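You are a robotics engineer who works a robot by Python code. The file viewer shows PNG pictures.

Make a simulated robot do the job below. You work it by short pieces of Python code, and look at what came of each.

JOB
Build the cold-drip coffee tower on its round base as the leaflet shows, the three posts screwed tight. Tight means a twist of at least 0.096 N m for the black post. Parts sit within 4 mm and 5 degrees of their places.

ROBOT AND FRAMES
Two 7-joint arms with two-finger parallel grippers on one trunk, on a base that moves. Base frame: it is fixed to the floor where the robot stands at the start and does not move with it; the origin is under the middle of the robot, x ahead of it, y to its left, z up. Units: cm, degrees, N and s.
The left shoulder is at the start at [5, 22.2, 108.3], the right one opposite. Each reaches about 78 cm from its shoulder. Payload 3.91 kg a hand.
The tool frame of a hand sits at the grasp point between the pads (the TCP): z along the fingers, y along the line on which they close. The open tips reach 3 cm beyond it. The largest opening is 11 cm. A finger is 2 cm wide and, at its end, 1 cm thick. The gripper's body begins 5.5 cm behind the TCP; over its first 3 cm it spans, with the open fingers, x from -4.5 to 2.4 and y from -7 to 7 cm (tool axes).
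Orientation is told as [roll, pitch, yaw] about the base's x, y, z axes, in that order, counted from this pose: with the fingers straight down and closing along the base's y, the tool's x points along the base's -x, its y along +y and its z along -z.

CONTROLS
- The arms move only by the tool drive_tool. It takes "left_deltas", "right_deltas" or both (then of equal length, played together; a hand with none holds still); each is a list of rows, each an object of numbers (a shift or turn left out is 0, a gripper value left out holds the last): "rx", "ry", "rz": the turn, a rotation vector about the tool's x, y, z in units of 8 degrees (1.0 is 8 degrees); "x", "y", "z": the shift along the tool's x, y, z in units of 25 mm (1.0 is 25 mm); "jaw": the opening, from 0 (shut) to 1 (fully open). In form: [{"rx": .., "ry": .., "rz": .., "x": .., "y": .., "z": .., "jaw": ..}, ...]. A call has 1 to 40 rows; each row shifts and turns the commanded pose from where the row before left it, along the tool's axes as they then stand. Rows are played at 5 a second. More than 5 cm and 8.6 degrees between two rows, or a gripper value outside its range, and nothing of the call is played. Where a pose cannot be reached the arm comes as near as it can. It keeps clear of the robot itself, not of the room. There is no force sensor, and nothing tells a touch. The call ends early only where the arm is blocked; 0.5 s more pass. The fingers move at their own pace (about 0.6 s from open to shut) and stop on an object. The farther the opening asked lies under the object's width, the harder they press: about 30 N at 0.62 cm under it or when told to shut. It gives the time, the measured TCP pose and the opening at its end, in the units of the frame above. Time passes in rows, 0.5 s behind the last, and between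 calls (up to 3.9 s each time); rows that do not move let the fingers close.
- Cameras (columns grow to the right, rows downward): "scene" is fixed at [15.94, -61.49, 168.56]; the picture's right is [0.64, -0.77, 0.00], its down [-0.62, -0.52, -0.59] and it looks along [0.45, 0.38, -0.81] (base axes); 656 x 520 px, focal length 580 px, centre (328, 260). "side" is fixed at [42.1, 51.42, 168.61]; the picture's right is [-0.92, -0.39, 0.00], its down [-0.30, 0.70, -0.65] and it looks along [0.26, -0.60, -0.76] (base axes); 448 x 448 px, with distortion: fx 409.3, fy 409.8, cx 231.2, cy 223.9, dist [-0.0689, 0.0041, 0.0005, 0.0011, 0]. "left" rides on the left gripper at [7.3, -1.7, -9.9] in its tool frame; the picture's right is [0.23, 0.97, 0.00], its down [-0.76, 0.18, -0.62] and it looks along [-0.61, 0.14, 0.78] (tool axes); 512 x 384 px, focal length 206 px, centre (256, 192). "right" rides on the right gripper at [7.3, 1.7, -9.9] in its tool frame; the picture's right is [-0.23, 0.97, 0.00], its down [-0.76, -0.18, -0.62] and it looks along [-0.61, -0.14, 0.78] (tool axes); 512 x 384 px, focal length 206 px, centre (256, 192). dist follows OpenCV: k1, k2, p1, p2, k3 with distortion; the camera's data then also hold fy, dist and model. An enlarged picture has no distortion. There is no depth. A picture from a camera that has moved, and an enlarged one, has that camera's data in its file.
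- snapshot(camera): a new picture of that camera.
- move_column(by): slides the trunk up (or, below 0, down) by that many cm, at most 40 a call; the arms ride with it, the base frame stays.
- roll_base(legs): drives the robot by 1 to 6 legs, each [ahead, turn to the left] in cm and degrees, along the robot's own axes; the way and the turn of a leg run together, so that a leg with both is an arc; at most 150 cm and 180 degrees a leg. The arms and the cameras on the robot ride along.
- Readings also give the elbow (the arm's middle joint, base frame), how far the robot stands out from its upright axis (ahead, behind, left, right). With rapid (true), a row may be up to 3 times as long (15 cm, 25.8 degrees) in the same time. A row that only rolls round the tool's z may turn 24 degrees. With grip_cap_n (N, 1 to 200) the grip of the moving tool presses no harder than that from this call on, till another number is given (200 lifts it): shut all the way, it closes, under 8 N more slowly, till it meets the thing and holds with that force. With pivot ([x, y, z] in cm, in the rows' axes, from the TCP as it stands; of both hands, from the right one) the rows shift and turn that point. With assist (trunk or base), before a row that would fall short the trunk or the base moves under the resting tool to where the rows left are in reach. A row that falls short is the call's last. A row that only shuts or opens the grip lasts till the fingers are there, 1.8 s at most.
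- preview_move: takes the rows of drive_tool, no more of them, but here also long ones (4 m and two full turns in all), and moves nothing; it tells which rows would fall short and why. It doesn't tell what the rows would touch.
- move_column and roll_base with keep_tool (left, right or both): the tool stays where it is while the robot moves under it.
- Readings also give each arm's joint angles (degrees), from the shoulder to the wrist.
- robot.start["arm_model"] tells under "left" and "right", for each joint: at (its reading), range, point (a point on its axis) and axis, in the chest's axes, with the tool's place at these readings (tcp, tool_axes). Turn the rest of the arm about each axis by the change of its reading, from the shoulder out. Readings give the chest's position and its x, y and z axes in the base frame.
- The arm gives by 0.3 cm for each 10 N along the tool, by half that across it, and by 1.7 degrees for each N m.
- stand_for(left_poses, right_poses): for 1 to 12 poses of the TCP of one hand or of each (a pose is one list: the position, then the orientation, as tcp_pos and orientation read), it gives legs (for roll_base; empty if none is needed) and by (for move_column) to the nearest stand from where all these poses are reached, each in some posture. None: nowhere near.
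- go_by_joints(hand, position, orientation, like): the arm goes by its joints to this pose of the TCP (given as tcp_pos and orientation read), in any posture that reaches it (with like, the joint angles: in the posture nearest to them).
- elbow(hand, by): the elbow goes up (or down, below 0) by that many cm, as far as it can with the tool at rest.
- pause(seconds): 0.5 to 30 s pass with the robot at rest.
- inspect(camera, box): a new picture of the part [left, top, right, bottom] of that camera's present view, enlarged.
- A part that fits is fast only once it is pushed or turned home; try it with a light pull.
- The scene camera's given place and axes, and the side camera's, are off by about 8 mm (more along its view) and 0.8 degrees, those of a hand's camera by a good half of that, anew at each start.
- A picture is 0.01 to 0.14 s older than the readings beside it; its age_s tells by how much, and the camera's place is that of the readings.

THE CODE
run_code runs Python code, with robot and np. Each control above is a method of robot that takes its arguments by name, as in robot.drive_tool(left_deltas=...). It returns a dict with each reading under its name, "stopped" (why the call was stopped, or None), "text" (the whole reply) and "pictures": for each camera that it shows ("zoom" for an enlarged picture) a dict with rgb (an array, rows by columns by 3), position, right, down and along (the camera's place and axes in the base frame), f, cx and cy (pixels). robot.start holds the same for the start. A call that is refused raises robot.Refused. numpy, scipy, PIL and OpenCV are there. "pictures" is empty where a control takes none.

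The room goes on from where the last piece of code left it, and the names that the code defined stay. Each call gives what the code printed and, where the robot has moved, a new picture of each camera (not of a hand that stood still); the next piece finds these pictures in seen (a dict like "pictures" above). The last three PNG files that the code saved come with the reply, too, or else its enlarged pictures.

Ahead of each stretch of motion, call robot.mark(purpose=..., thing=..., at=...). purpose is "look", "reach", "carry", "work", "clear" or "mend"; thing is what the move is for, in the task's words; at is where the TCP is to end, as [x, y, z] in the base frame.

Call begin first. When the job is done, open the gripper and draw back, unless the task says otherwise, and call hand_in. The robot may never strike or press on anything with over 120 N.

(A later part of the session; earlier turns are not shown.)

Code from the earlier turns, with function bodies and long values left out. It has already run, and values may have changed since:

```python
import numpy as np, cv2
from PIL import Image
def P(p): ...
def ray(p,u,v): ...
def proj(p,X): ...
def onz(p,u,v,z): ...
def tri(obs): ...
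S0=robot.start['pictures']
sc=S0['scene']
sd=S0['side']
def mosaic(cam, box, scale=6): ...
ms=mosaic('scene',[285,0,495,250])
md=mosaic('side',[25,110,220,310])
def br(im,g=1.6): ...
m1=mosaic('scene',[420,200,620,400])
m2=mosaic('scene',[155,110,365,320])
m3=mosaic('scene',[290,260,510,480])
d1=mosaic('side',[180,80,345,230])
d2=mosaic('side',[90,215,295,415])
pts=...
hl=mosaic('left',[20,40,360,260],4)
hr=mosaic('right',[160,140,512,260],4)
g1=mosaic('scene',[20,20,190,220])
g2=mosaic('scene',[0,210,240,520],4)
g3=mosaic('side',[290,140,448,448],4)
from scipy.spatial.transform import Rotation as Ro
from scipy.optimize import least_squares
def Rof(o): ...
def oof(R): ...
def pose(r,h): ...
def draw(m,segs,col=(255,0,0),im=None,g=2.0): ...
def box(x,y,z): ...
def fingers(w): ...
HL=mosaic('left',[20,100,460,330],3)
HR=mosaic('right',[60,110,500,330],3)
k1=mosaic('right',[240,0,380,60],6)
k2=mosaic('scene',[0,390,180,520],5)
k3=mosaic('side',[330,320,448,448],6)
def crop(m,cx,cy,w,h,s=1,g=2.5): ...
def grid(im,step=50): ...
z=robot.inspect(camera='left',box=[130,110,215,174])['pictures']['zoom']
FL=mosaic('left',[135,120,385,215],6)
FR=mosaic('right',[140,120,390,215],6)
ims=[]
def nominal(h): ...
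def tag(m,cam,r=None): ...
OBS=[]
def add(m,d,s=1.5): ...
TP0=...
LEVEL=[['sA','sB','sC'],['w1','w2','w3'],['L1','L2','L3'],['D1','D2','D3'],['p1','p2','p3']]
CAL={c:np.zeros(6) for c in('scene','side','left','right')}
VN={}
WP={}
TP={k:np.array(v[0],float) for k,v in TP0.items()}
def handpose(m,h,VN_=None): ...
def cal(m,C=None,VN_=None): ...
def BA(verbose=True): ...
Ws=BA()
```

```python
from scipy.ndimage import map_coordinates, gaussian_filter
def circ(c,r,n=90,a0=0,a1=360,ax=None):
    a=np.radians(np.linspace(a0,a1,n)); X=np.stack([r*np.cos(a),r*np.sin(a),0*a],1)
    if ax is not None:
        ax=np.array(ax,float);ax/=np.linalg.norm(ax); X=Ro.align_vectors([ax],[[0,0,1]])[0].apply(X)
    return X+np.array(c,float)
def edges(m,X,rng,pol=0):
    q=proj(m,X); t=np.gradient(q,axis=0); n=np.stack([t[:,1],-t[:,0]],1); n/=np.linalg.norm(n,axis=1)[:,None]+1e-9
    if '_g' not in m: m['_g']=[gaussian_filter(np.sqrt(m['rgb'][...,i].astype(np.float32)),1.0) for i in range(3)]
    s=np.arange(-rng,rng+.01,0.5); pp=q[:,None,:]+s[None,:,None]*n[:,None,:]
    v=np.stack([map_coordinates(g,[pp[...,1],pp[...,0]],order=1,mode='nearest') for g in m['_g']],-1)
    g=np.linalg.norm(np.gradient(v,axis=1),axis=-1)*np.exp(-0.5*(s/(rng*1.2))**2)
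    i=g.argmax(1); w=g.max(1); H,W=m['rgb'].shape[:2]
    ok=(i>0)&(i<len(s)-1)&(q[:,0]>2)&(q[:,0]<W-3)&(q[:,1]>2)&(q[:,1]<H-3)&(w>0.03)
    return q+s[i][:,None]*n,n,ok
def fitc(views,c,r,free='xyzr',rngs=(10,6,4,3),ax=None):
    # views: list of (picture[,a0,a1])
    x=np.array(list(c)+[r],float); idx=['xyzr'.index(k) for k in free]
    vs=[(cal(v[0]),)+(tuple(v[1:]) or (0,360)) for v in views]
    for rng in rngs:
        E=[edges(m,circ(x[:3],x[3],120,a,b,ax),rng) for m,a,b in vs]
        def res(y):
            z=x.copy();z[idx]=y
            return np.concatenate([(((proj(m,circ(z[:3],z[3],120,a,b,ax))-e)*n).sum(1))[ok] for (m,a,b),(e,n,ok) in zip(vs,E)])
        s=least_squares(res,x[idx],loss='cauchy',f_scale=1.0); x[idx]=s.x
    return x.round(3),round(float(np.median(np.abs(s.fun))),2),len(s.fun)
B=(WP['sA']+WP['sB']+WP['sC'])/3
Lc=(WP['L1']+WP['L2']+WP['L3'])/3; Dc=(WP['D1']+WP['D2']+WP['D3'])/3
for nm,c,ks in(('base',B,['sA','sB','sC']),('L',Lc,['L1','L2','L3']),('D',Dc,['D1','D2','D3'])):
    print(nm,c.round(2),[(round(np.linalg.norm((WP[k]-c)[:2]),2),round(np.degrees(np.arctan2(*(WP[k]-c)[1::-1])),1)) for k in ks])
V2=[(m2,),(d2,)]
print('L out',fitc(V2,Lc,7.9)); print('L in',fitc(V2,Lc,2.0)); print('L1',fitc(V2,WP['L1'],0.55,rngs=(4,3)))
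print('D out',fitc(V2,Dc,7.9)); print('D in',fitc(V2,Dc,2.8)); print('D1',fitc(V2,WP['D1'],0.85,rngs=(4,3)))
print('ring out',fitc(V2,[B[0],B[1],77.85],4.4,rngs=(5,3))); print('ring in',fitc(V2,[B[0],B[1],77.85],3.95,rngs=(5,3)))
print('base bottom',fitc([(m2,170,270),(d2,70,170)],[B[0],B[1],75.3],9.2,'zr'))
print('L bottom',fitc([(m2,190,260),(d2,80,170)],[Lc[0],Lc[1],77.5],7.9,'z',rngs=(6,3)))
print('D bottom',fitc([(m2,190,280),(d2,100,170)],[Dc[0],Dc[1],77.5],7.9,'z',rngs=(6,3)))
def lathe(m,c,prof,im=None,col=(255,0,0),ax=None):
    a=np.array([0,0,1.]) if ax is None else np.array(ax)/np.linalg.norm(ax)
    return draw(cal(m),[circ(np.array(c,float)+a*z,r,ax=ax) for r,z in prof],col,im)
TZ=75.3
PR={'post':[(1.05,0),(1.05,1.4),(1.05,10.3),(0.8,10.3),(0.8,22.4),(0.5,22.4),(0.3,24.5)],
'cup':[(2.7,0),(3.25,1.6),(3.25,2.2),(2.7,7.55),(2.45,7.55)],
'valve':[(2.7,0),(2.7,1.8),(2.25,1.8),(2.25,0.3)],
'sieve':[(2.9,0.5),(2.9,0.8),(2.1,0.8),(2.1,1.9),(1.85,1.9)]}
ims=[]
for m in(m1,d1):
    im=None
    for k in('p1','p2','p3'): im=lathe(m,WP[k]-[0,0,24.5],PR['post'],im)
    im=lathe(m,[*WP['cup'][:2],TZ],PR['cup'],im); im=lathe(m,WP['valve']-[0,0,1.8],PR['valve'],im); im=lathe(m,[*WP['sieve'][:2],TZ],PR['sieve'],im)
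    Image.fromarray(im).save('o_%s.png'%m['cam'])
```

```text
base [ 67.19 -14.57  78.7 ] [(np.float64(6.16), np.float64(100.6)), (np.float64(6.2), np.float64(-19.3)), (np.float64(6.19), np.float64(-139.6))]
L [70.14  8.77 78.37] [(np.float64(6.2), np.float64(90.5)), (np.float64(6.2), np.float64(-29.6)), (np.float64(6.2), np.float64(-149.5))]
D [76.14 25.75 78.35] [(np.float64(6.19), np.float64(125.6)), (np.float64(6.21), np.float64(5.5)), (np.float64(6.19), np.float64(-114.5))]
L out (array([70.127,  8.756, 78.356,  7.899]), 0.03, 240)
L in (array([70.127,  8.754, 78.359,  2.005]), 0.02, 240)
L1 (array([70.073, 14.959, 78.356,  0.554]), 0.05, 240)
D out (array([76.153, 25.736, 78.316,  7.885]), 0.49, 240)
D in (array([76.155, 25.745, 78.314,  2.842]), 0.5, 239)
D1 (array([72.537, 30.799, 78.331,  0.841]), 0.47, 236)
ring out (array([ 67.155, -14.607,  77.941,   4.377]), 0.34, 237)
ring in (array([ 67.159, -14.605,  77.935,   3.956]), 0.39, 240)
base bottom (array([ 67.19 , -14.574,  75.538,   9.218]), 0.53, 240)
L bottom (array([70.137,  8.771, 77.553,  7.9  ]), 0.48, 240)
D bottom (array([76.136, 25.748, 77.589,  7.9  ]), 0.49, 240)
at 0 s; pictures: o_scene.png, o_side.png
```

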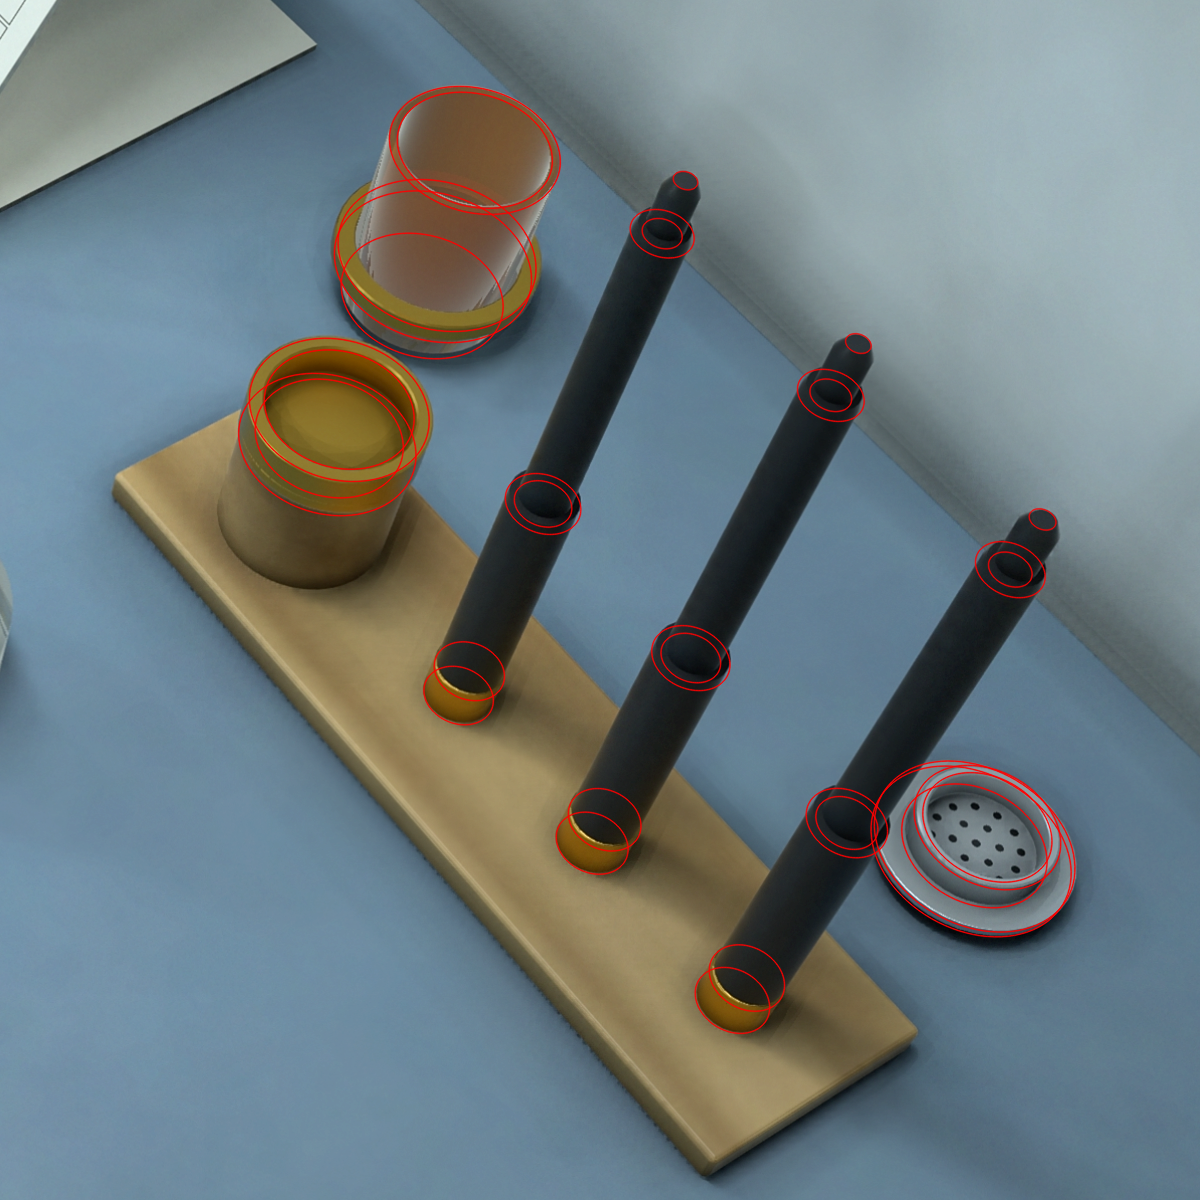

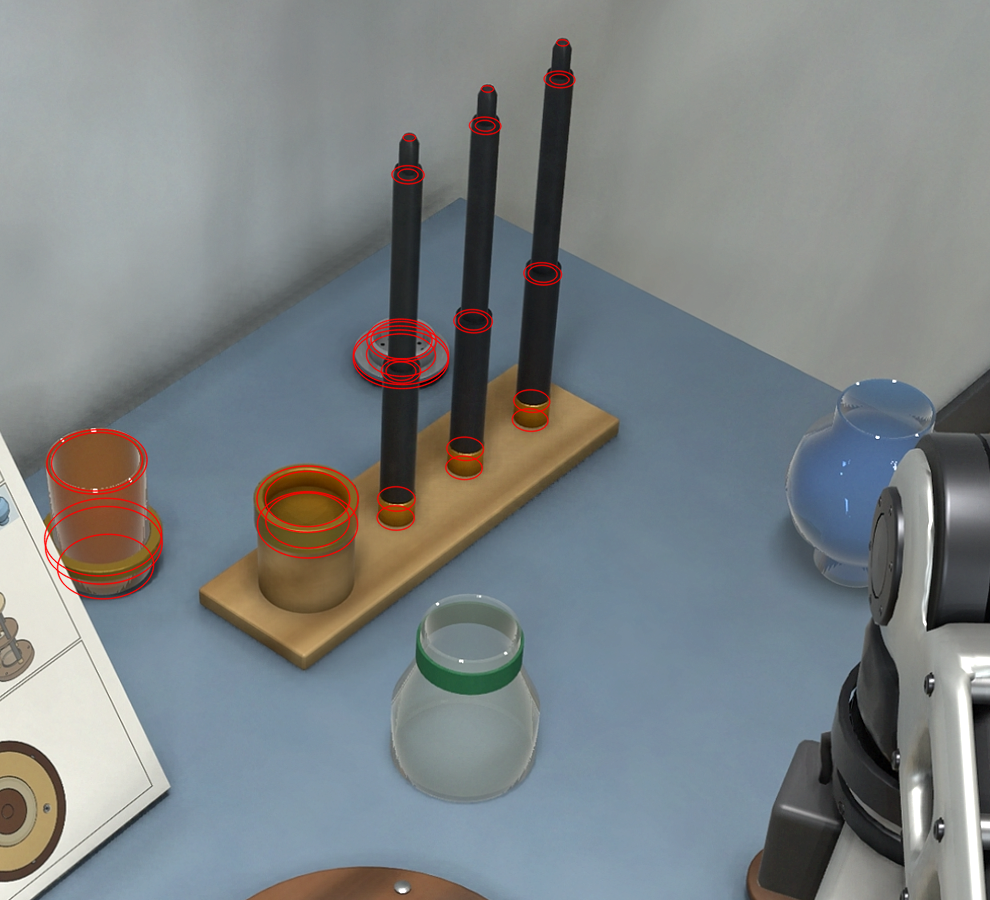

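```python
AM=robot.start['arm_model']
def fk(h,q,full=False):
    m=AM[h];R=np.eye(3);t=np.zeros(3);ps=[];axs=[]
    for i in range(7):
        a=np.array(m['axis'][i]);a=a/np.linalg.norm(a);p=np.array(m['point'][i])
        ps.append(R@p+t);axs.append(R@a)
        Ri=Ro.from_rotvec(a*np.radians(q[i]-m['at'][i])).as_matrix()
        t=t+R@(p-Ri@p);R=R@Ri
    A=np.array(m['tool_axes']).T
    if full: return R@np.array(m['tcp'])+t,R@A,np.array(ps),np.array(axs)
    return R@np.array(m['tcp'])+t,R@A
def Rz(a): return Ro.from_euler('z',a,degrees=True).as_matrix()
def ik(h,p,R,stand,q0,w=0.002):
    x,y,hd,z=stand; C=Rz(hd); pl=C.T@(np.array(p,float)-[x,y,z]); Rl=C.T@R
    rg=np.array(AM[h]['range']); q0=np.clip(q0,rg[:,0]+1,rg[:,1]-1)
    def res(q):
        a,b=fk(h,q); return np.concatenate([a-pl,Ro.from_matrix(b@Rl.T).as_rotvec()*30,(q-q0)*w])
    s=least_squares(res,q0,bounds=(rg[:,0]+.5,rg[:,1]-.5))
    ps=fk(h,s.x,True)[2]@C.T+[x,y,z]
    return s.x,np.linalg.norm(s.fun[:6]),ps
def Rt(yaw,tilt=0,az=0):
    # hand down with given yaw, then fingers leaned by tilt toward azimuth az
    a=np.radians(az); return Ro.from_rotvec(np.radians(tilt)*np.array([np.sin(a),-np.cos(a),0])).as_matrix()@Rof([0,0,yaw])
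print(Rt(0,30,0)[:,2])
nn=np.array([0.938,-0.347]);tt=np.array([0.347,0.938])
for u,v in[(145,165),(335,519),(150,127),(656,415),(510,519),(403,243)]: 
    X=onz(cal(sc),u,v,75.5);print(X.round(1),(X[:2]@nn).round(1),(X[:2]@tt).round(1))
for a,b in[((400,45),(13,555)),((1198,692),(839,65)),((693,1463),(1099,607)),((64,773),(428,1146))]:
    print('leaf',tri([(cal(ms),*a),(cal(md),*b)])[0].round(1))
qr=np.array(robot.start['right_joint angles']);ql=np.array(robot.start['left_joint angles'])
for st in[(31,-9.4,-5,108.4),(33,-8,0,108.4),(29,-14,5,108.4),(34,0,0,108.4)]:
    print(st,'d',round(np.array(st[:2])@nn-49.4,1))
    for nm,p,R,dz in[('p1',[79.6,-48.7,101],Rt(-60),0),('p3',[75.6,-60,101],Rt(-70),0),('sA',[66,-8.5,101],Rt(-30),0),('sB',[73,-16.6,101],Rt(-30),0),('sC',[62.5,-18.6,101],Rt(-30),0),('cup',[93.5,-39.6,84],Rt(180),-10),('sieve',[85,-63.2,79.4],Rt(150),-12),('globe',[54.9,-56.4,86],Rt(180),0),('lid',[50.6,-31,80],Rt(180),0)]:
        s=list(st);s[3]+=dz
        q0=np.array([70,70,60,70,-50,100,-100 if nm[0] in 'ps' and nm!='sieve' else 0.])
        q,e,ps=ik('right',p,R,s,q0);print('  ',nm,q.round(0),round(e,2),'elbow',ps[3].round(0))
```

```text
[ 0.5        0.        -0.8660254]
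[64.4 33.1 75.5] 48.9 53.4
[ 33.6 -48.   75.5] 48.2 -33.3
[73.7 42.5 75.5] 54.4 65.4
[ 80.2 -78.7  75.5] 102.5 -46.0
[ 50.3 -68.   75.5] 70.8 -46.4
[ 83.3 -25.2  75.5] 86.9 5.3
leaf [109.8  10.1 102. ]
leaf [ 96.9 -29.8 102. ]
leaf [ 82.6 -25.1  76. ]
leaf [95.5 14.8 75.8]
(31, -9.4, -5, 108.4) d -17.1
   p1 [  87.   47.  -62.   71. -101.  114. -103.] 0.0 elbow [ 54. -54. 108.]
   p3 [  87.   58.  -59.   65. -104.  114. -111.] 0.0 elbow [ 49. -58. 108.]
   sA [ 88.   4. -65.  98. -89. 114. -61.] 0.0 elbow [ 64. -35. 108.]
   sB [ 88.  16. -65.  92. -91. 114. -79.] 0.0 elbow [ 63. -41. 108.]
   sC [-65. 146.  89. 121. -66.  88. -68.] 1.61 elbow [ 56. -49. 119.]
   cup [  91.    5.  -38.    8. -142.   96.   -5.] 1.2 elbow [ 64. -36. 101.]
   sieve [  89.   29.  -35.    8. -144.   94.    1.] 0.93 elbow [ 59. -48.  97.]
   globe [ -20.   58.   35.  121. -112.  114.    6.] 0.0 elbow [ 28. -57.  94.]
   lid [  12.   46.  -36.  143. -129.  114.   60.] 2.7 elbow [ 38. -53.  88.]
(33, -8, 0, 108.4) d -15.7
   p1 [  86.   61.  -61.   82.  -96.  114. -101.] 0.0 elbow [ 54. -55. 108.]
   p3 [ -32.  116.   28.   73.  -67.   90. -113.] 0.0 elbow [ 47. -57. 119.]
   sA [-65. 146.  88. 121. -67.  83. -63.] 6.66 elbow [ 62. -45. 119.]
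   sB [ 87.  26. -64. 104. -86. 114. -72.] 0.0 elbow [ 66. -42. 108.]
   sC [-38. 146.  62. 128. -52.  71. -73.] 0.0 elbow [ 55. -45. 128.]
   cup [  79.   22.  -38.   40. -136.  110.    4.] 0.0 elbow [ 66. -40.  95.]
   sieve [  76.   44.  -29.   32. -140.  105.    5.] 0.0 elbow [ 60. -50.  93.]
   globe [ -37.   51.   55.  123. -111.  114.   -0.] 0.0 elbow [ 28. -54.  94.]
   lid [  -7.   46.  -18.  143. -132.  114.   51.] 5.66 elbow [ 37. -51.  87.]
(29, -14, 5, 108.4) d -17.3
   p1 [ 86.  58. -62.  81. -96. 114. -94.] 0.0 elbow [ 55. -59. 108.]
   p3 [ -30.  116.   27.   78.  -67.   89. -104.] 0.0 elbow [ 47. -61. 120.]
   sA [ 88.   7. -65.  96. -90. 114. -56.] 0.0 elbow [ 66. -35. 108.]
   sB [ 88.  20. -65.  93. -91. 114. -73.] 0.0 elbow [ 65. -42. 108.]
   sC [-65. 146.  88. 119. -67.  89. -60.] 0.79 elbow [ 61. -48. 119.]
   cup [  84.   17.  -37.   27. -140.  105.    5.] 0.0 elbow [ 65. -41.  97.]
   sieve [  71.   46.  -27.   41. -138.  108.   14.] 0.0 elbow [ 59. -54.  91.]
   globe [ -37.   51.   51.  130. -110.  114.   13.] 0.0 elbow [ 29. -61.  94.]
   lid [  15.   45.  -42.  143. -129.  114.   74.] 3.59 elbow [ 45. -55.  88.]
(34, 0, 0, 108.4) d -17.5
   p1 [  86.   65.  -60.   72. -101.  114. -116.] 0.0 elbow [ 53. -48. 108.]
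   p3 [ -39.  116.   29.   55.  -66.   92. -130.] 0.0 elbow [ 49. -48. 118.]
   sA [-59. 146.  82. 121. -63.  86. -66.] 0.01 elbow [ 61. -37. 121.]
   sB [ 86.  41. -62. 111. -83. 114. -79.] 0.0 elbow [ 63. -41. 108.]
   sC [-21. 135.  42. 134. -50.  70. -88.] 0.0 elbow [ 48. -42. 129.]
   cup [  81.   28.  -36.   32. -138.  107.   -7.] 0.0 elbow [ 66. -35.  96.]
   sieve [  88.   44.  -36.    8. -142.   93.   -9.] 2.48 elbow [ 61. -42.  97.]
   globe [ -35.   52.   60.  108. -116.  114.  -17.] 0.0 elbow [ 30. -47.  94.]
   lid [ -39.   47.   24.  143. -124.  104.   26.] 4.24 elbow [ 28. -45.  92.]
at 0 s; pictures: none, as the robot has not moved
```

```python
def simlegs(legs,s):
    x,y,h=s
    for a,t in legs:
        c=a*np.sinc(np.radians(t)/2/np.pi); m=np.radians(h+t/2); x+=c*np.cos(m);y+=c*np.sin(m);h+=t
    return np.array([x,y,h])
goal=np.array([29,-10,-3])
s=least_squares(lambda v:simlegs([[v[0],v[1]],[v[0],v[2]]],[-.05,-.02,.3])-goal,[16,-30,30]).x
legs=[[round(s[0],1),round(s[1],1)],[round(s[0],1),round(s[2],1)]];print(legs)
robot.mark(purpose='reach',thing='black post',at=[54.6,-41.1,112.1])
r=robot.roll_base(legs=legs);print(r['text'])
```

```text
[[np.float64(15.6), np.float64(-36.9)], [np.float64(15.6), np.float64(33.6)]]
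time_s: 4.1
left_tcp_pos: [72.61, -11.35, 108.27]
left_orientation: [0.0, 0.0, -3.2]
left_width: 10.99
left_joint angles: [110.0, 12.1, -81.4, 77.9, -72.9, 106.0, -110.3]
left_elbow: [62.76, 14.4, 118.75]
right_tcp_pos: [54.08, -41.49, 112.1]
right_orientation: [-0.1, -0.1, -3.3]
right_width: 10.97
right_joint angles: [0.5, 117.1, 36.7, 120.1, -46.9, 103.7, -135.3]
right_elbow: [32.63, -58.62, 122.92]
trunk travel left (down, up): [-32.5, 15.7]
robot x, y, heading: [28.44, -10.25, -3.1]
stands out: [48.5, 29.3, 32.9, 55.5]
chest position: [28.63, -10.19, 108.25]
chest axes: [[0.9984, -0.0558, -0.0001], [0.0558, 0.9984, -0.0001], [0.0001, 0.0001, 1.0]]
at 4 s; pictures: scene, right, left, side
```

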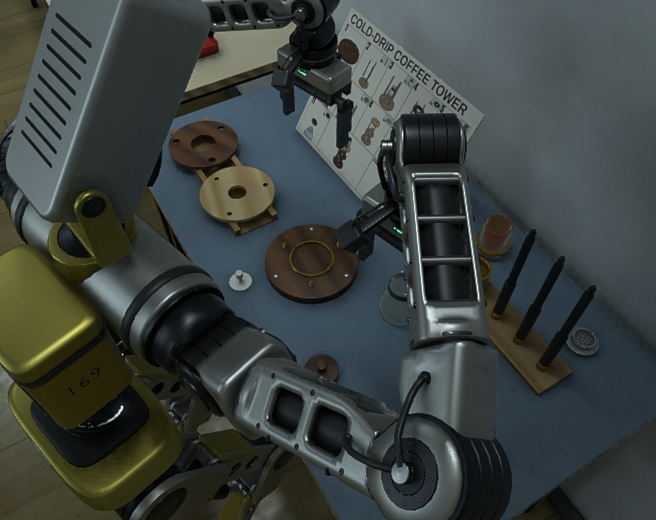

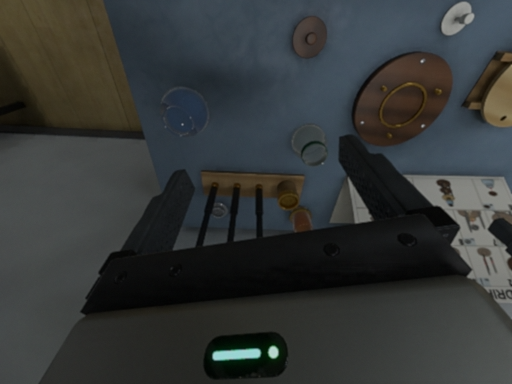

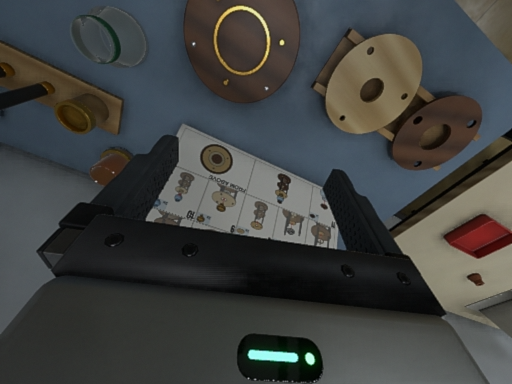

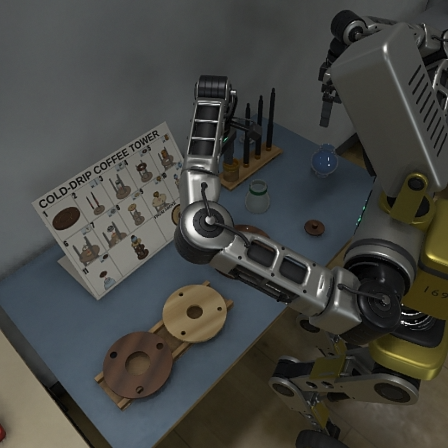

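```python
LAST=r
def edges(m,X,rng):
    q=proj(m,X); t=np.gradient(q,axis=0); n=np.stack([t[:,1],-t[:,0]],1); n/=np.linalg.norm(n,axis=1)[:,None]+1e-9
    if '_g' not in m: m['_g']=[gaussian_filter(np.sqrt(m['rgb'][...,i].astype(np.float32)),1.2) for i in range(3)]
    s=np.arange(-rng-1,rng+1.01,0.5); pp=q[:,None,:]+s[None,:,None]*n[:,None,:]
    v=np.stack([map_coordinates(g,[pp[...,1],pp[...,0]],order=1,mode='nearest') for g in m['_g']],-1)
    g0=gaussian_filter(np.linalg.norm(np.gradient(v,axis=1),axis=-1),(0,1.0))
    loc=np.zeros_like(g0,bool);loc[:,1:-1]=(g0[:,1:-1]>=g0[:,:-2])&(g0[:,1:-1]>=g0[:,2:])
    g=g0*loc*np.exp(-0.5*(s/(rng*1.0))**2)
    i=np.clip(g.argmax(1),1,len(s)-2); k=np.arange(len(i)); a,b,c=g0[k,i-1],g0[k,i],g0[k,i+1]
    off=np.clip(0.5*(a-c)/(a-2*b+c-1e-9),-1,1)*0.5; H,W=m['rgb'].shape[:2]
    ok=(q[:,0]>2)&(q[:,0]<W-3)&(q[:,1]>2)&(q[:,1]<H-3)&(g.max(1)>0.025)
    return q+(s[i]+off)[:,None]*n,n,ok
def mos(cam,box,scale=6): return tag(mosaic(cam,box,scale),cam,LAST)
def look(cam,X,half=(45,40),scale=6):
    b=tag(dict(S0[cam]),cam,LAST); b=cal(b); u,v=proj(b,X)[0]; H,W=S0[cam]['rgb'].shape[:2]
    u=np.clip(u,half[0],W-half[0]);v=np.clip(v,half[1],H-half[1])
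    return mos(cam,[int(u-half[0]),int(v-half[1]),int(u-half[0])+2*half[0],int(v-half[1])+2*half[1]],scale)
def marks(m,names=None,im=None,g=2.0):
    if im is None: im=br(m['rgb'],g).copy()
    q=cal(m)
    for n in (names or WP):
        if (WP[n]-q['position'])@q['along']<1: continue
        u,v=proj(q,WP[n])[0]
        if 0<u<im.shape[1] and 0<v<im.shape[0]:
            cv2.circle(im,(int(u*16),int(v*16)),20,(255,0,0),-1,cv2.LINE_AA,4); cv2.putText(im,'%s %d,%d'%(n,round(u),round(v)),(int(u)+12,int(v)-10),0,0.42,(255,255,0),1,cv2.LINE_AA)
    return im
R1=mos('right',[150,0,500,260],4); L1=mos('left',[0,0,500,200],3)
Image.fromarray(marks(R1,g=2.5)).save('R1.png');Image.fromarray(marks(L1)).save('L1.png')
G1=mos('scene',[255,0,375,155]);p,R=pose(LAST,'left')
def tpts(h,rd):
    p,R=pose(rd,h);o={}
    for k in TP:
        for sx in((1,-1) if TP0[k][2] else (1,)):
            for sy in(1,-1):
                X=TP[k]+([0,rd[h+'_width']/2,0] if TP0[k][2] else 0); o['T:%s:%s:%d:%d'%(h,k,sx,sy)]=p+R@(X*[sx,sy,1])
    return o
def tmarks(m,h,im=None,g=2.5):
    if im is None: im=br(m['rgb'],g).copy()
    for n,X in tpts(h,m['rd']).items():
        u,v=proj(cal(m),X)[0]
        if 0<u<im.shape[1] and 0<v<im.shape[0]:
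            cv2.circle(im,(int(u*16),int(v*16)),20,(255,0,0),-1,cv2.LINE_AA,4); cv2.putText(im,'%s %d,%d'%(n.split(':',2)[2],round(u),round(v)),(int(u)+10,int(v)-6),0,0.38,(255,255,0),1,cv2.LINE_AA)
    return im
G2=mos('side',[300,0,380,140])
a=tmarks(G1,'left');b=tmarks(G2,'right');b=np.pad(b,((0,a.shape[0]-b.shape[0]),(0,0),(0,0)))
Image.fromarray(np.hstack([a,b])).save('G.png')
```

```text
at 4 s; pictures: R1.png, L1.png, G.png
```

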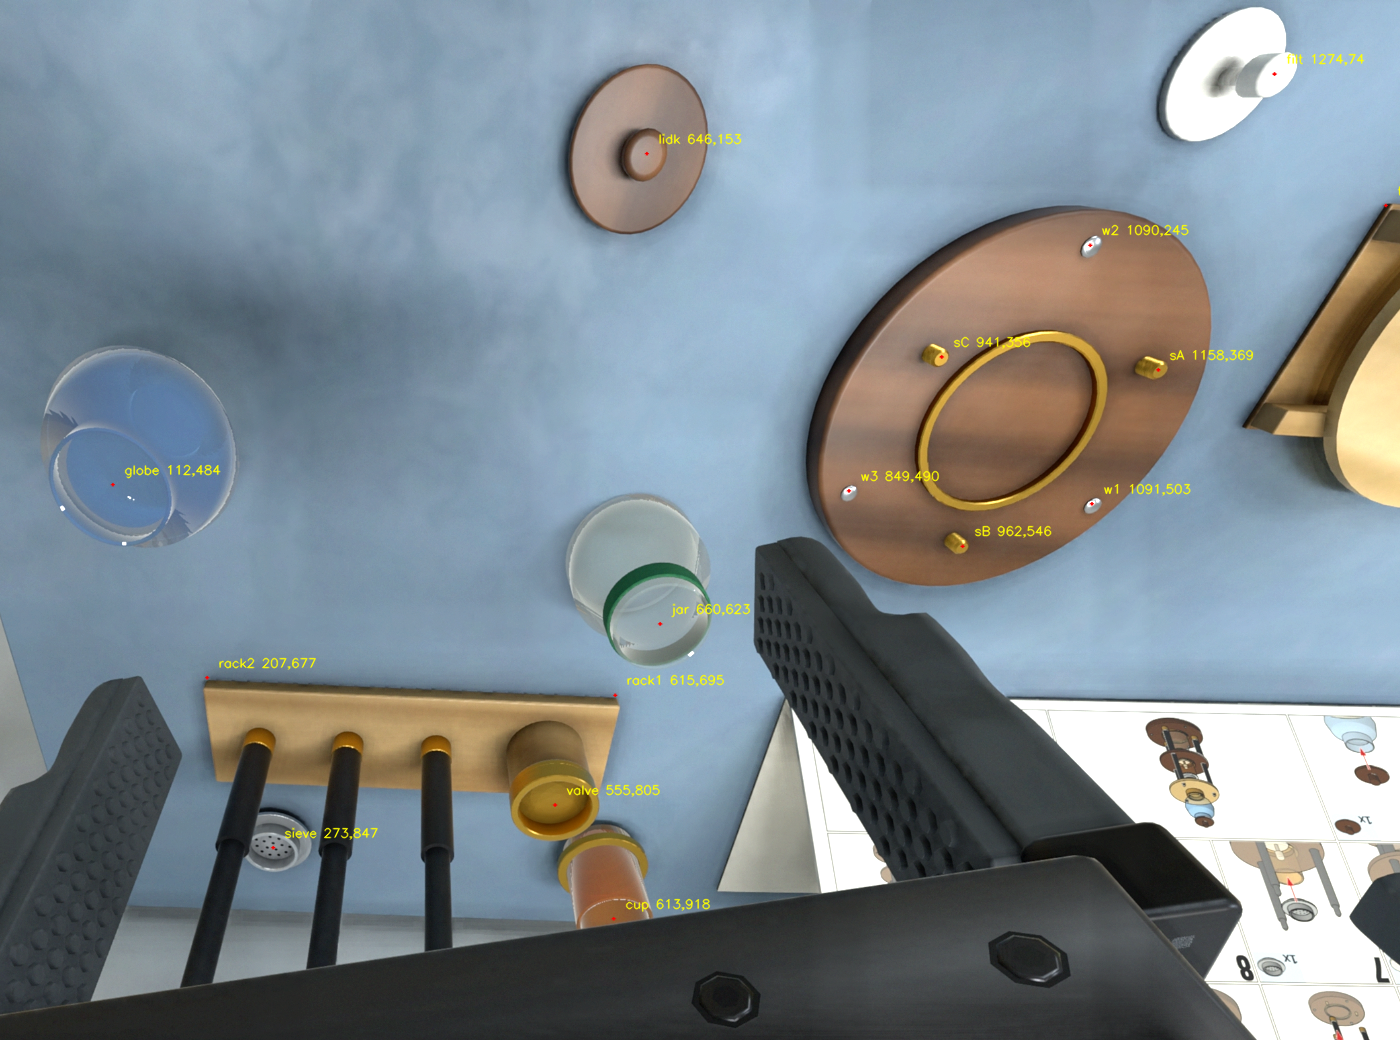

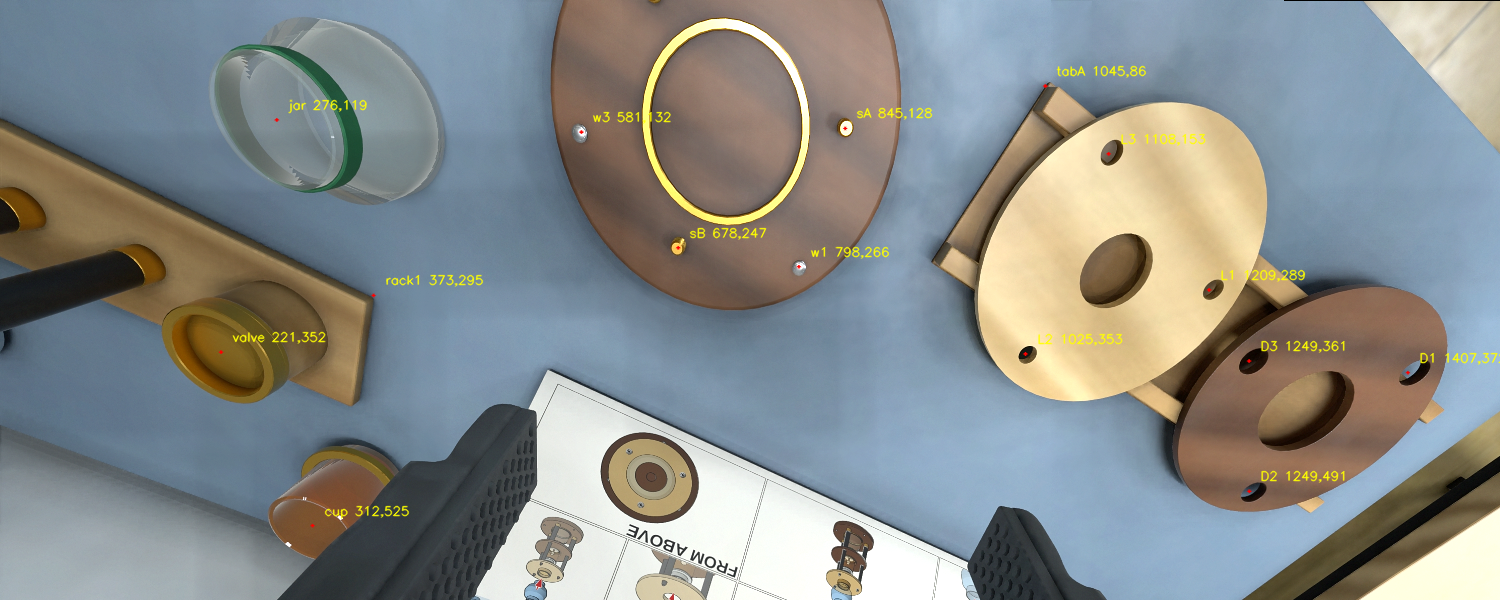

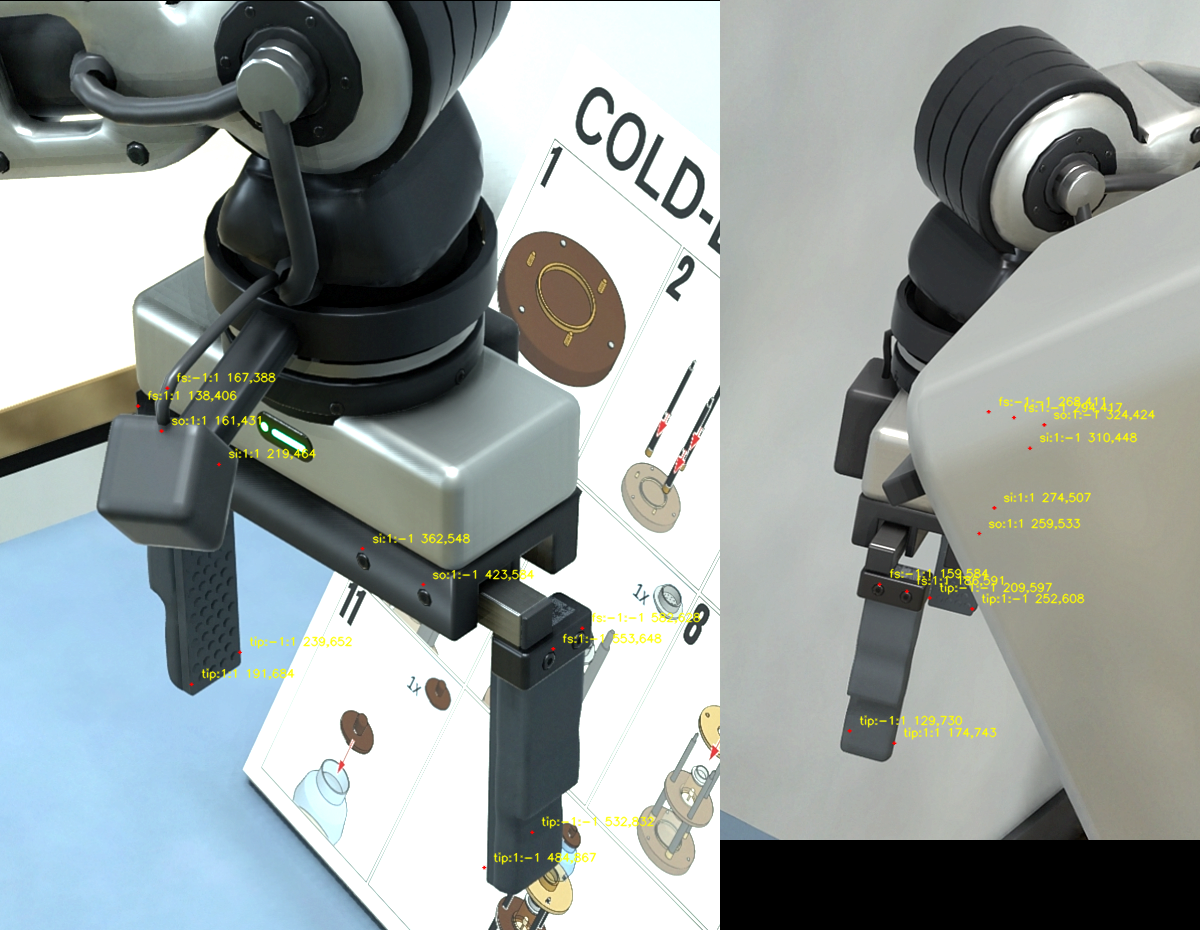

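```python
RAD={'ring':(4.38,3.96),'Lc':(2.0,7.9),'Dc':(2.85,7.9),'L1':(.555,),'L2':(.555,),'L3':(.555,),'D1':(.85,),'D2':(.85,),'D3':(.85,),'valve':(2.7,2.25)}
WP['ring']=np.array([67.16,-14.6,77.93]);WP['Lc']=np.array([70.13,8.76,78.36]);WP['Dc']=np.array([76.15,25.74,78.32])
def auto(m,names,rngs=(8,5,3,2),s=1.0,do=True):
    q=cal(m);q['_g']=m.get('_g') or [gaussian_filter(np.sqrt(m['rgb'][...,i].astype(np.float32)),1.2) for i in range(3)]; m['_g']=q['_g']
    out={}
    for n in names:
        c=WP[n].copy()
        for rng in rngs:
            E=[edges(q,circ(c,r_,100),rng) for r_ in RAD[n]]
            def res(y): return np.concatenate([(((proj(q,circ([y[0],y[1],c[2]],r_,100))-e)*nn_).sum(1))[ok] for r_,(e,nn_,ok) in zip(RAD[n],E)])
            f=least_squares(res,c[:2],loss='cauchy',f_scale=1.0);c[:2]=f.x
        out[n]=tuple(proj(q,c)[0]); print(m['cam'],n,(c-WP[n])[:2].round(2),round(np.median(np.abs(f.fun)),2),len(f.fun),end=' | ')
    print()
    if do: add(m,out,s)
    return out
OBS[:]=[o for o in OBS if not(o[1][0] in 'LD' and o[0]['cam'] in('scene','side')) and o[1] not in('valve','rack1','rack2','tabA')]
for k in('rack1','rack2','tabA'): WP.pop(k)
for m in(m2,d2): auto(m,['ring','Lc','Dc','L1','L2','L3','D1','D2','D3'],rngs=(4,3,2),s=0.7)
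for m in(m1,d1): auto(m,['valve'],rngs=(4,3,2))
auto(L1,['ring','Lc','Dc','L1','L2','L3','D1','D2','D3','valve'],rngs=(6,4,3,2))
auto(R1,['ring','valve'],rngs=(4,3,2)); auto(hl,['Lc','Dc'],rngs=(3,2)); auto(hr,['ring'],rngs=(3,2))
add(L1,{'sA':(846,128),'sB':(678,248),'w3':(580,133),'w1':(799,268)},1.2)
add(R1,{'sA':(1159,370),'sB':(962,547),'sC':(941,358),'w1':(1092,505),'w2':(1091,247),'w3':(848,493),'lidk':(645,155),'filt':(1277,74),'sieve':(273,848)},1.5)
add(G1,{'T:left:si:1:-1':(363,561),'T:left:so:1:-1':(425,597),'T:left:fs:1:-1':(549,661),'T:left:fs:-1:-1':(579,641),'T:left:tip:1:1':(192,694),'T:left:tip:-1:1':(240,663)},2)
add(G2,{'T:right:fs:-1:1':(158,590),'T:right:fs:1:1':(185,597),'T:right:tip:1:-1':(254,613)},2)
LEVEL[2]+=['Lc'];LEVEL[3]+=['Dc']
Ws=BA()
for n in WP: print(n,WP[n].round(2),Ws[n].round(2))
```

```text
scene ring [-0.01  0.01] 0.34 200 | scene Lc [-0.02 -0.01] 0.16 200 | scene Dc [-0.02 -0.  ] 0.45 197 | scene L1 [-0.03 -0.03] 0.18 100 | scene L2 [-0.04 -0.05] 0.22 100 | scene L3 [-0.04 -0.02] 0.12 100 | scene D1 [-0.01 -0.01] 0.61 97 | scene D2 [-0.05 -0.07] 0.6 100 | scene D3 [-0.02 -0.04] 0.63 100 | 
side ring [ 0.02 -0.02] 0.25 200 | side Lc [ 0.01 -0.01] 0.18 200 | side Dc [ 0.02 -0.  ] 0.46 200 | side L1 [-0.01 -0.01] 0.1 100 | side L2 [ 0.02 -0.  ] 0.06 100 | side L3 [-0.01 -0.02] 0.13 100 | side D1 [0.   0.02] 0.17 99 | side D2 [0.01 0.01] 0.28 100 | side D3 [-0.01 -0.  ] 0.16 98 | 
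scene valve [-0.02  0.05] 0.86 140 | 
side valve [ 0.13 -0.03] 0.9 185 | 
left ring [ 0.03 -0.02] 0.38 199 | left Lc [-0.04  0.2 ] 0.88 196 | left Dc [-0.04  0.4 ] 0.54 197 | left L1 [-0.05  0.24] 0.06 100 | left L2 [0.03 0.16] 0.04 100 | left L3 [-0.07  0.14] 0.11 100 | left D1 [-0.21 -0.39] 0.24 54 | left D2 [0.01 0.35] 0.29 99 | left D3 [-0.02  0.3 ] 0.29 100 | left valve [ 0.26 -0.27] 0.83 164 | 
right ring [0.12 0.05] 0.29 200 | right valve [ 0.32 -0.03] 0.84 196 | 
left Lc [ 0.01 -0.01] 0.09 198 | left Dc [-0.02  0.04] 0.22 182 | 
right ring [0.1  0.03] 0.24 200 | 
rms 0.68 [('left', 4.1, 'D1', array([8., 4.]))]
scene [ 0.24  0.66 -0.68  0.99  0.25 -0.06] [0.12 0.13 0.15 0.08 0.09 0.07]
side [-0.21 -0.18 -0.18  0.48 -0.13 -0.04] [0.16 0.17 0.2  0.1  0.11 0.08]
left [ 0.3  -0.1  -0.05 -0.23 -0.38  0.22] [0.05 0.02 0.09 0.11 0.08 0.08]
right [ 0.42 -0.13 -0.09 -0.33 -0.2   0.02] [0.05 0.02 0.09 0.11 0.08 0.07]
{'tip': array([0.95, 0.03, 3.  ]), 'so': array([ 2.28,  4.57, -6.3 ]), 'si': array([ 2.28,  2.5 , -6.3 ]), 'fs': array([ 0.54,  1.72, -4.78])}
D1 [72.58 30.78 78.57] [0.1  0.11 0.14]
D2 [82.38 26.35 78.58] [0.11 0.11 0.14]
D3 [73.62 20.1  78.58] [0.1  0.09 0.14]
L1 [70.14 14.96 78.6 ] [0.09 0.09 0.13]
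L2 [75.62  5.7  78.6 ] [0.09 0.08 0.13]
L3 [64.86  5.6  78.6 ] [0.08 0.07 0.13]
cup [ 93.62 -39.64  83.24] [0.19 0.11 0.22]
filt [55.2  -6.89 79.07] [0.08 0.07 0.14]
globe [ 54.98 -56.45  86.49] [0.13 0.1  0.22]
jar [ 69.88 -34.    84.5 ] [0.14 0.1  0.2 ]
lidk [ 50.71 -31.15  78.56] [0.08 0.06 0.14]
p1 [ 79.66 -48.73 101.23] [0.1  0.08 0.12]
p2 [ 77.68 -54.39 101.23] [0.1  0.08 0.12]
p3 [ 75.65 -60.02 101.23] [0.1  0.09 0.13]
sA [66.14 -8.52 78.93] [0.08 0.06 0.13]
sB [ 73.15 -16.63  78.93] [0.09 0.06 0.13]
sC [ 62.57 -18.61  78.93] [0.08 0.06 0.13]
sieve [ 85.25 -63.18  77.45] [0.2  0.13 0.25]
valve [ 82.08 -41.59  82.96] [0.1  0.07 0.14]
w1 [73.22 -9.51 77.8 ] [0.09 0.07 0.13]
w2 [ 59.92 -11.99  77.8 ] [0.08 0.06 0.13]
w3 [ 68.72 -22.28  77.8 ] [0.09 0.06 0.13]
ring [ 67.27 -14.62  78.19] [0.08 0.06 0.13]
Lc [70.2   8.75 78.6 ] [0.09 0.08 0.13]
Dc [76.2  25.75 78.58] [0.1  0.1  0.14]
at 4 s; pictures: none, as the robot has not moved
```

```python
OBS[:]=[o for o in OBS if not(o[1]=='D1' and o[0]['cam']=='left')]
Ws=BA(False)
from scipy.spatial.transform import Slerp
CMD={h:list(pose(LAST,h)) for h in('left','right')}; JAW={'left':1.0,'right':1.0}
def sync(h):
    CMD[h]=list(pose(LAST,h))
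def dense(p0,R0_,j0,wps,blend=3.0):
    # wps: (p,R,jaw[,blend]); polyline with rounded corners, densely sampled
    Ps=[np.array(p0,float)];Rs=[R0_];Js=[j0];Bs=[0]
    for w in wps:
        Ps.append(Ps[-1] if w[0] is None else np.array(w[0],float));Rs.append(Rs[-1] if w[1] is None else w[1]);Js.append(Js[-1] if len(w)<3 or w[2] is None else w[2]);Bs.append(w[3] if len(w)>3 else blend)
    n=len(Ps)-1;L=[max(np.linalg.norm(Ps[i+1]-Ps[i]),1e-6) for i in range(n)]
    sl=Slerp(np.arange(n+1),Ro.from_matrix(np.array(Rs)))
    u=np.linspace(0,n,n*200+1);Pp=np.stack([np.interp(u,np.arange(n+1),np.array(Ps)[:,k]) for k in range(3)],1)
    for i in range(1,n):
        b=min(Bs[i],L[i-1]*.5,L[i]*.5)
        if b<1e-3: continue
        a0=i-b/L[i-1];a1=i+b/L[i];A=Ps[i]+(Ps[i-1]-Ps[i])*b/L[i-1];C=Ps[i]+(Ps[i+1]-Ps[i])*b/L[i]
        k=(u>a0)&(u<a1);t=np.interp(u[k],[a0,i,a1],[0,.5,1])[:,None];Pp[k]=(1-t)**2*A+2*t*(1-t)*Ps[i]+t*t*C
    return Pp,sl(u),np.interp(u,np.arange(n+1),Js)
def plan(h,wps,v=3.5,w=7.5,n=None,blend=3.0,start=None):
    p0,Rr=start or CMD[h];Pp,Rs,Js=dense(p0,Rr,JAW[h],wps,blend)
    dp=np.linalg.norm(np.diff(Pp,axis=0),axis=1);da=np.degrees((Rs[:-1].inv()*Rs[1:]).magnitude())
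    c=np.concatenate([[0],np.cumsum(np.maximum(np.maximum(dp/v,da/w),np.abs(np.diff(Js))/0.35)+1e-9)]);T=c[-1]
    N=max(int(np.ceil(T))+(2 if T>2 else 1 if T>0.7 else 0),1) if n is None else n
    sp=np.minimum(np.minimum(np.arange(1,N+1)/2.2,np.arange(N,0,-1)/2.8),1);s=np.cumsum(sp)/sp.sum()*T
    uu=np.interp(s,c,np.arange(len(c)));out=[]
    sl=Slerp(np.arange(len(c)),Rs)
    for x in uu: out.append((np.array([np.interp(x,np.arange(len(c)),Pp[:,k]) for k in range(3)]),sl(min(x,len(c)-1)).as_matrix(),float(np.interp(x,np.arange(len(c)),Js))))
    return out
def torows(h,ps,start=None):
    p,R=start or CMD[h];rows=[];j0=JAW[h]
    for q,Q,j in ps:
        d=R.T@(q-p)/2.5;w=np.degrees(Ro.from_matrix(R.T@Q).as_rotvec())/8
        row={k:round(float(x),5) for k,x in zip(('x','y','z','rx','ry','rz'),list(d)+list(w)) if abs(x)>2e-5}
        if j is not None and abs(j-j0)>1e-6: row['jaw']=round(float(np.clip(j,0,1)),4);j0=j
        rows.append(row or {'x':0.0});p,R=q,Q
    return rows
def report(r,hs):
    for h in hs:
        p,R=pose(r,h);print(h,'t',r['time_s'],'pos',p,'ori',r[h+'_orientation'],'w',r[h+'_width'],'err',(p-CMD[h][0]).round(2),np.degrees(Ro.from_matrix(R@CMD[h][1].T).as_rotvec()).round(2),'\n  q',r[h+'_joint angles'],'elbow',r[h+'_elbow'],'chest z',r['chest position'][2])
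    if r['stopped']: print('STOPPED',r['stopped'],r['text'])
def play(left=None,right=None,**kw):
    global LAST
    ps={h:list(x) for h,x in(('left',left),('right',right)) if x}
    N=max(len(x) for x in ps.values())
    for h in ps: ps[h]+=[ps[h][-1]]*(N-len(ps[h]))
    r=robot.drive_tool(**{h+'_deltas':torows(h,ps[h]) for h in ps},**kw);LAST=r
    for h in ps: CMD[h]=[ps[h][-1][0].copy(),ps[h][-1][1].copy()];JAW[h]=ps[h][-1][2]
    report(r,ps)
    if r['stopped']: raise RuntimeError('stopped')
    return r
def prev(h,ps):
    print(robot.preview_move(**{h+'_deltas':torows(h,ps)})['text'])
def up(p,z): return np.array([p[0],p[1],z],float)
p1=WP['p1'];print(p1,WP['sB'])
seq=[(up(p1,107.5),Rt(-30),.4),(up(p1,98.3),Rt(-30),.4),(up(p1,103.5),Rt(-30),.4),(up(WP['sB'],103.5),Rt(20),.4),(up(WP['sB'],99.5),Rt(20),.4),(up(WP['sB'],99.5),Rt(-120),.4),(up(WP['sB'],99.5),Rt(-270),.4)]
prev('right',seq)
seq=[(up(WP['p3'],107.5),Rt(-40),.4),(up(WP['p3'],98.3),Rt(-40),.4),(up(WP['sA'],104),Rt(30),.4),(up(WP['sA'],99.5),Rt(30),.4),(up(WP['sC'],107.5),Rt(30),.4),(up(WP['sC'],99.5),Rt(30),.4)]
prev('right',seq)
```

```text
[ 79.64518319 -48.72516236 101.25625062] [ 73.15137603 -16.64092363  78.96431851]
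right hand would fall short: row 4, 5, 6, 7 (row 4: joint 1, 2 at its end (1 is at the shoulder); short by 11.8 cm and 18.0 degrees; no clear posture reaches the last pose from here; it does with the base -10.0 cm ahead and 0.0 to the left; it does with the tool turned by [0.0, 30.0, 0.0] degrees about the base axes; with assist the robot looks for a place from which the rows are in reach)
right hand would fall short: row 3, 4, 5, 6 (row 3: joint 1, 2 at its end (1 is at the shoulder); short by 15.4 cm and 20.0 degrees; another posture of the arm reaches the last pose; with assist the robot looks for a place from which the rows are in reach)
at 4 s; pictures: scene, side
```

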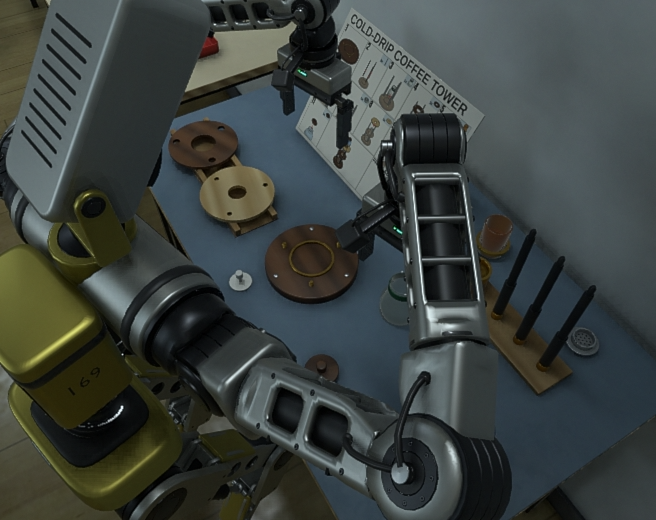

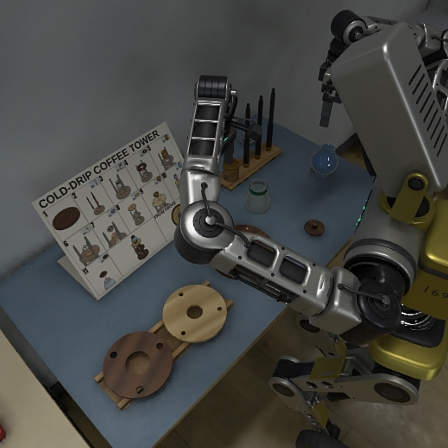

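```python
def stand(dz=0): 
    c=LAST['chest position'];return (c[0],c[1],LAST['robot x, y, heading'][2],c[2]+dz)
def ike(h,p,R,st,q0,ez):
    # IK with wished elbow height ez above the shoulder
    x,y,hd,z=st; C=Rz(hd); pl=C.T@(np.array(p,float)-[x,y,z]); Rl=C.T@R; rg=np.array(AM[h]['range'])
    def res(q):
        a,b,ps,_=fk(h,q,True); return np.concatenate([a-pl,Ro.from_matrix(b@Rl.T).as_rotvec()*30,[(ps[3][2]-ez)*0.05]])
    s=least_squares(res,np.clip(q0,rg[:,0]+1,rg[:,1]-1),bounds=(rg[:,0]+.5,rg[:,1]-.5))
    return s.x,np.linalg.norm(s.fun[:6]),fk(h,s.x,True)[2]@C.T+[x,y,z]
st=stand(10);print(st)
for nm,p,R in[('hov',up(p1,109),Rt(-30)),('p1',up(p1,98.3),Rt(-30)),('p3',up(WP['p3'],98.3),Rt(-40)),('sB',up(WP['sB'],103),Rt(20)),('sA',up(WP['sA'],103),Rt(30)),('sC',up(WP['sC'],103),Rt(30))]:
    for ez in(0,5):
        q,e,ps=ike('right',p,R,st,np.array([90,40,-80,80,-90,95,-130.]),ez);print(nm,ez,q.round(0),round(e,2),ps[3].round(0))
qt=ike('right',up(p1,109),Rt(-30),st,np.array([90,40,-80,80,-90,95,-130.]),2)[0]
q0=np.array(LAST['right_joint angles'])
for t in np.linspace(0,1,11):
    p,R,ps,_=fk('right',q0+(qt-q0)*t,True);C=Rz(st[2]);o=np.array([st[0],st[1],st[3]]);print((C@p+o).round(0),oof(C@R).round(0),(C@ps[3]+o).round(0))
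```

```text
(28.63, -10.19, -3.1, 118.25)
hov 0 [  88.   47.  -66.   68. -100.  111. -134.] 0.0 [ 53. -54. 118.]
hov 5 [ 104.   49.  -95.   68.  -84.   99. -134.] 0.0 [ 52. -55. 123.]
p1 0 [  90.   51.  -92.   71.  -89.   88. -132.] 0.0 [ 52. -56. 118.]
p1 5 [ 106.   48. -120.   71.  -74.   77. -134.] 0.0 [ 52. -55. 123.]
p3 0 [  90.   62.  -93.   67.  -89.   88. -138.] 0.0 [ 47. -59. 118.]
p3 5 [ 111.   58. -128.   67.  -72.   77. -140.] 0.0 [ 47. -58. 123.]
sB 0 [  89.   20.  -82.   91.  -90.   98. -132.] 0.0 [ 61. -42. 118.]
sB 5 [ 101.   20.  -97.   91.  -80.   87. -133.] 0.0 [ 60. -42. 123.]
sA 0 [  90.    9.  -82.   98.  -90.   97. -124.] 0.0 [ 62. -37. 118.]
sA 5 [ 100.    9.  -94.   98.  -81.   87. -125.] 0.0 [ 62. -37. 123.]
sC 0 [  89.   29.  -82.  118.  -87.   97. -124.] 0.0 [ 59. -47. 118.]
sC 5 [ 101.   30.  -94.  118.  -81.   87. -125.] 0.0 [ 58. -47. 123.]
[ 54. -41. 122.] [ 0. -0. -3.] [ 32. -59. 133.]
[ 56. -46. 122.] [  7.  -3. -13.] [ 31. -60. 129.]
[ 57. -50. 121.] [ 14.  -3. -21.] [ 30. -61. 126.]
[ 59. -53. 118.] [ 19.  -1. -27.] [ 31. -62. 122.]
[ 61. -54. 116.] [ 23.   2. -30.] [ 33. -62. 119.]
[ 64. -55. 113.] [ 25.   5. -32.] [ 35. -62. 117.]
[ 67. -54. 110.] [ 24.   7. -32.] [ 39. -62. 115.]
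[ 71. -53. 108.] [ 21.   8. -31.] [ 43. -61. 115.]
[ 74. -51. 107.] [ 16.   8. -31.] [ 46. -59. 116.]
[ 77. -49. 107.] [  9.   5. -30.] [ 50. -57. 117.]
[ 80. -49. 109.] [ -0.   0. -30.] [ 52. -55. 120.]
at 4 s; pictures: none, as the robot has not moved
```

```python
robot.mark(purpose='reach',thing='black post',at=[round(p1[0],1),round(p1[1],1),110.5])
r=robot.move_column(by=10);LAST=r;sync('left');sync('right');report(r,['left','right'])
qt=ike('right',up(p1,110.5),Rt(-25),stand(),np.array([90,40,-80,80,-90,95,-130.]),3)[0];print(qt.round(0))
r=robot.go_by_joints(hand='right',position=[float(p1[0]),float(p1[1]),110.5],orientation=[0,0,-25],like=[float(x) for x in qt]);LAST=r
CMD['right']=[up(p1,110.5),Rt(-25)];report(r,['left','right'])
R2=mos('right',[170,10,400,230],5);Image.fromarray(marks(R2,g=2.5)).save('R2.png')
```

```text
left t 5.9 pos [ 72.61 -11.21 118.13] ori [0.0, 0.0, -3.2] w 10.99 err [0. 0. 0.] [0. 0. 0.] 
  q [109.9, 12.0, -81.1, 77.7, -73.1, 106.4, -110.3] elbow [62.7, 14.2, 128.5] chest z 118.16
right t 5.9 pos [ 54.08 -41.49 122.  ] ori [-0.1, -0.1, -3.3] w 10.97 err [0. 0. 0.] [0. 0. 0.] 
  q [0.7, 117.4, 36.5, 119.9, -46.7, 103.7, -135.5] elbow [32.65, -58.66, 132.85] chest z 118.16
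[  97.   48.  -79.   67.  -92.  107. -139.]
left t 9.8 pos [ 72.53 -11.29 118.29] ori [0.0, 0.0, -3.2] w 10.99 err [-0.08 -0.08  0.16] [0. 0. 0.] 
  q [109.9, 12.1, -81.3, 78.0, -73.0, 106.1, -110.2] elbow [62.52, 14.3, 128.75] chest z 118.37
right t 9.8 pos [ 79.62 -48.85 110.6 ] ori [0.1, -0.1, -25.2] w 10.97 err [-0.03 -0.12  0.1 ] [ 0.05 -0.13 -0.2 ] 
  q [96.3, 47.3, -77.8, 66.4, -92.9, 107.0, -138.9] elbow [52.78, -54.43, 120.82] chest z 118.37
at 10 s; pictures: scene, right, left, side, R2.png
```

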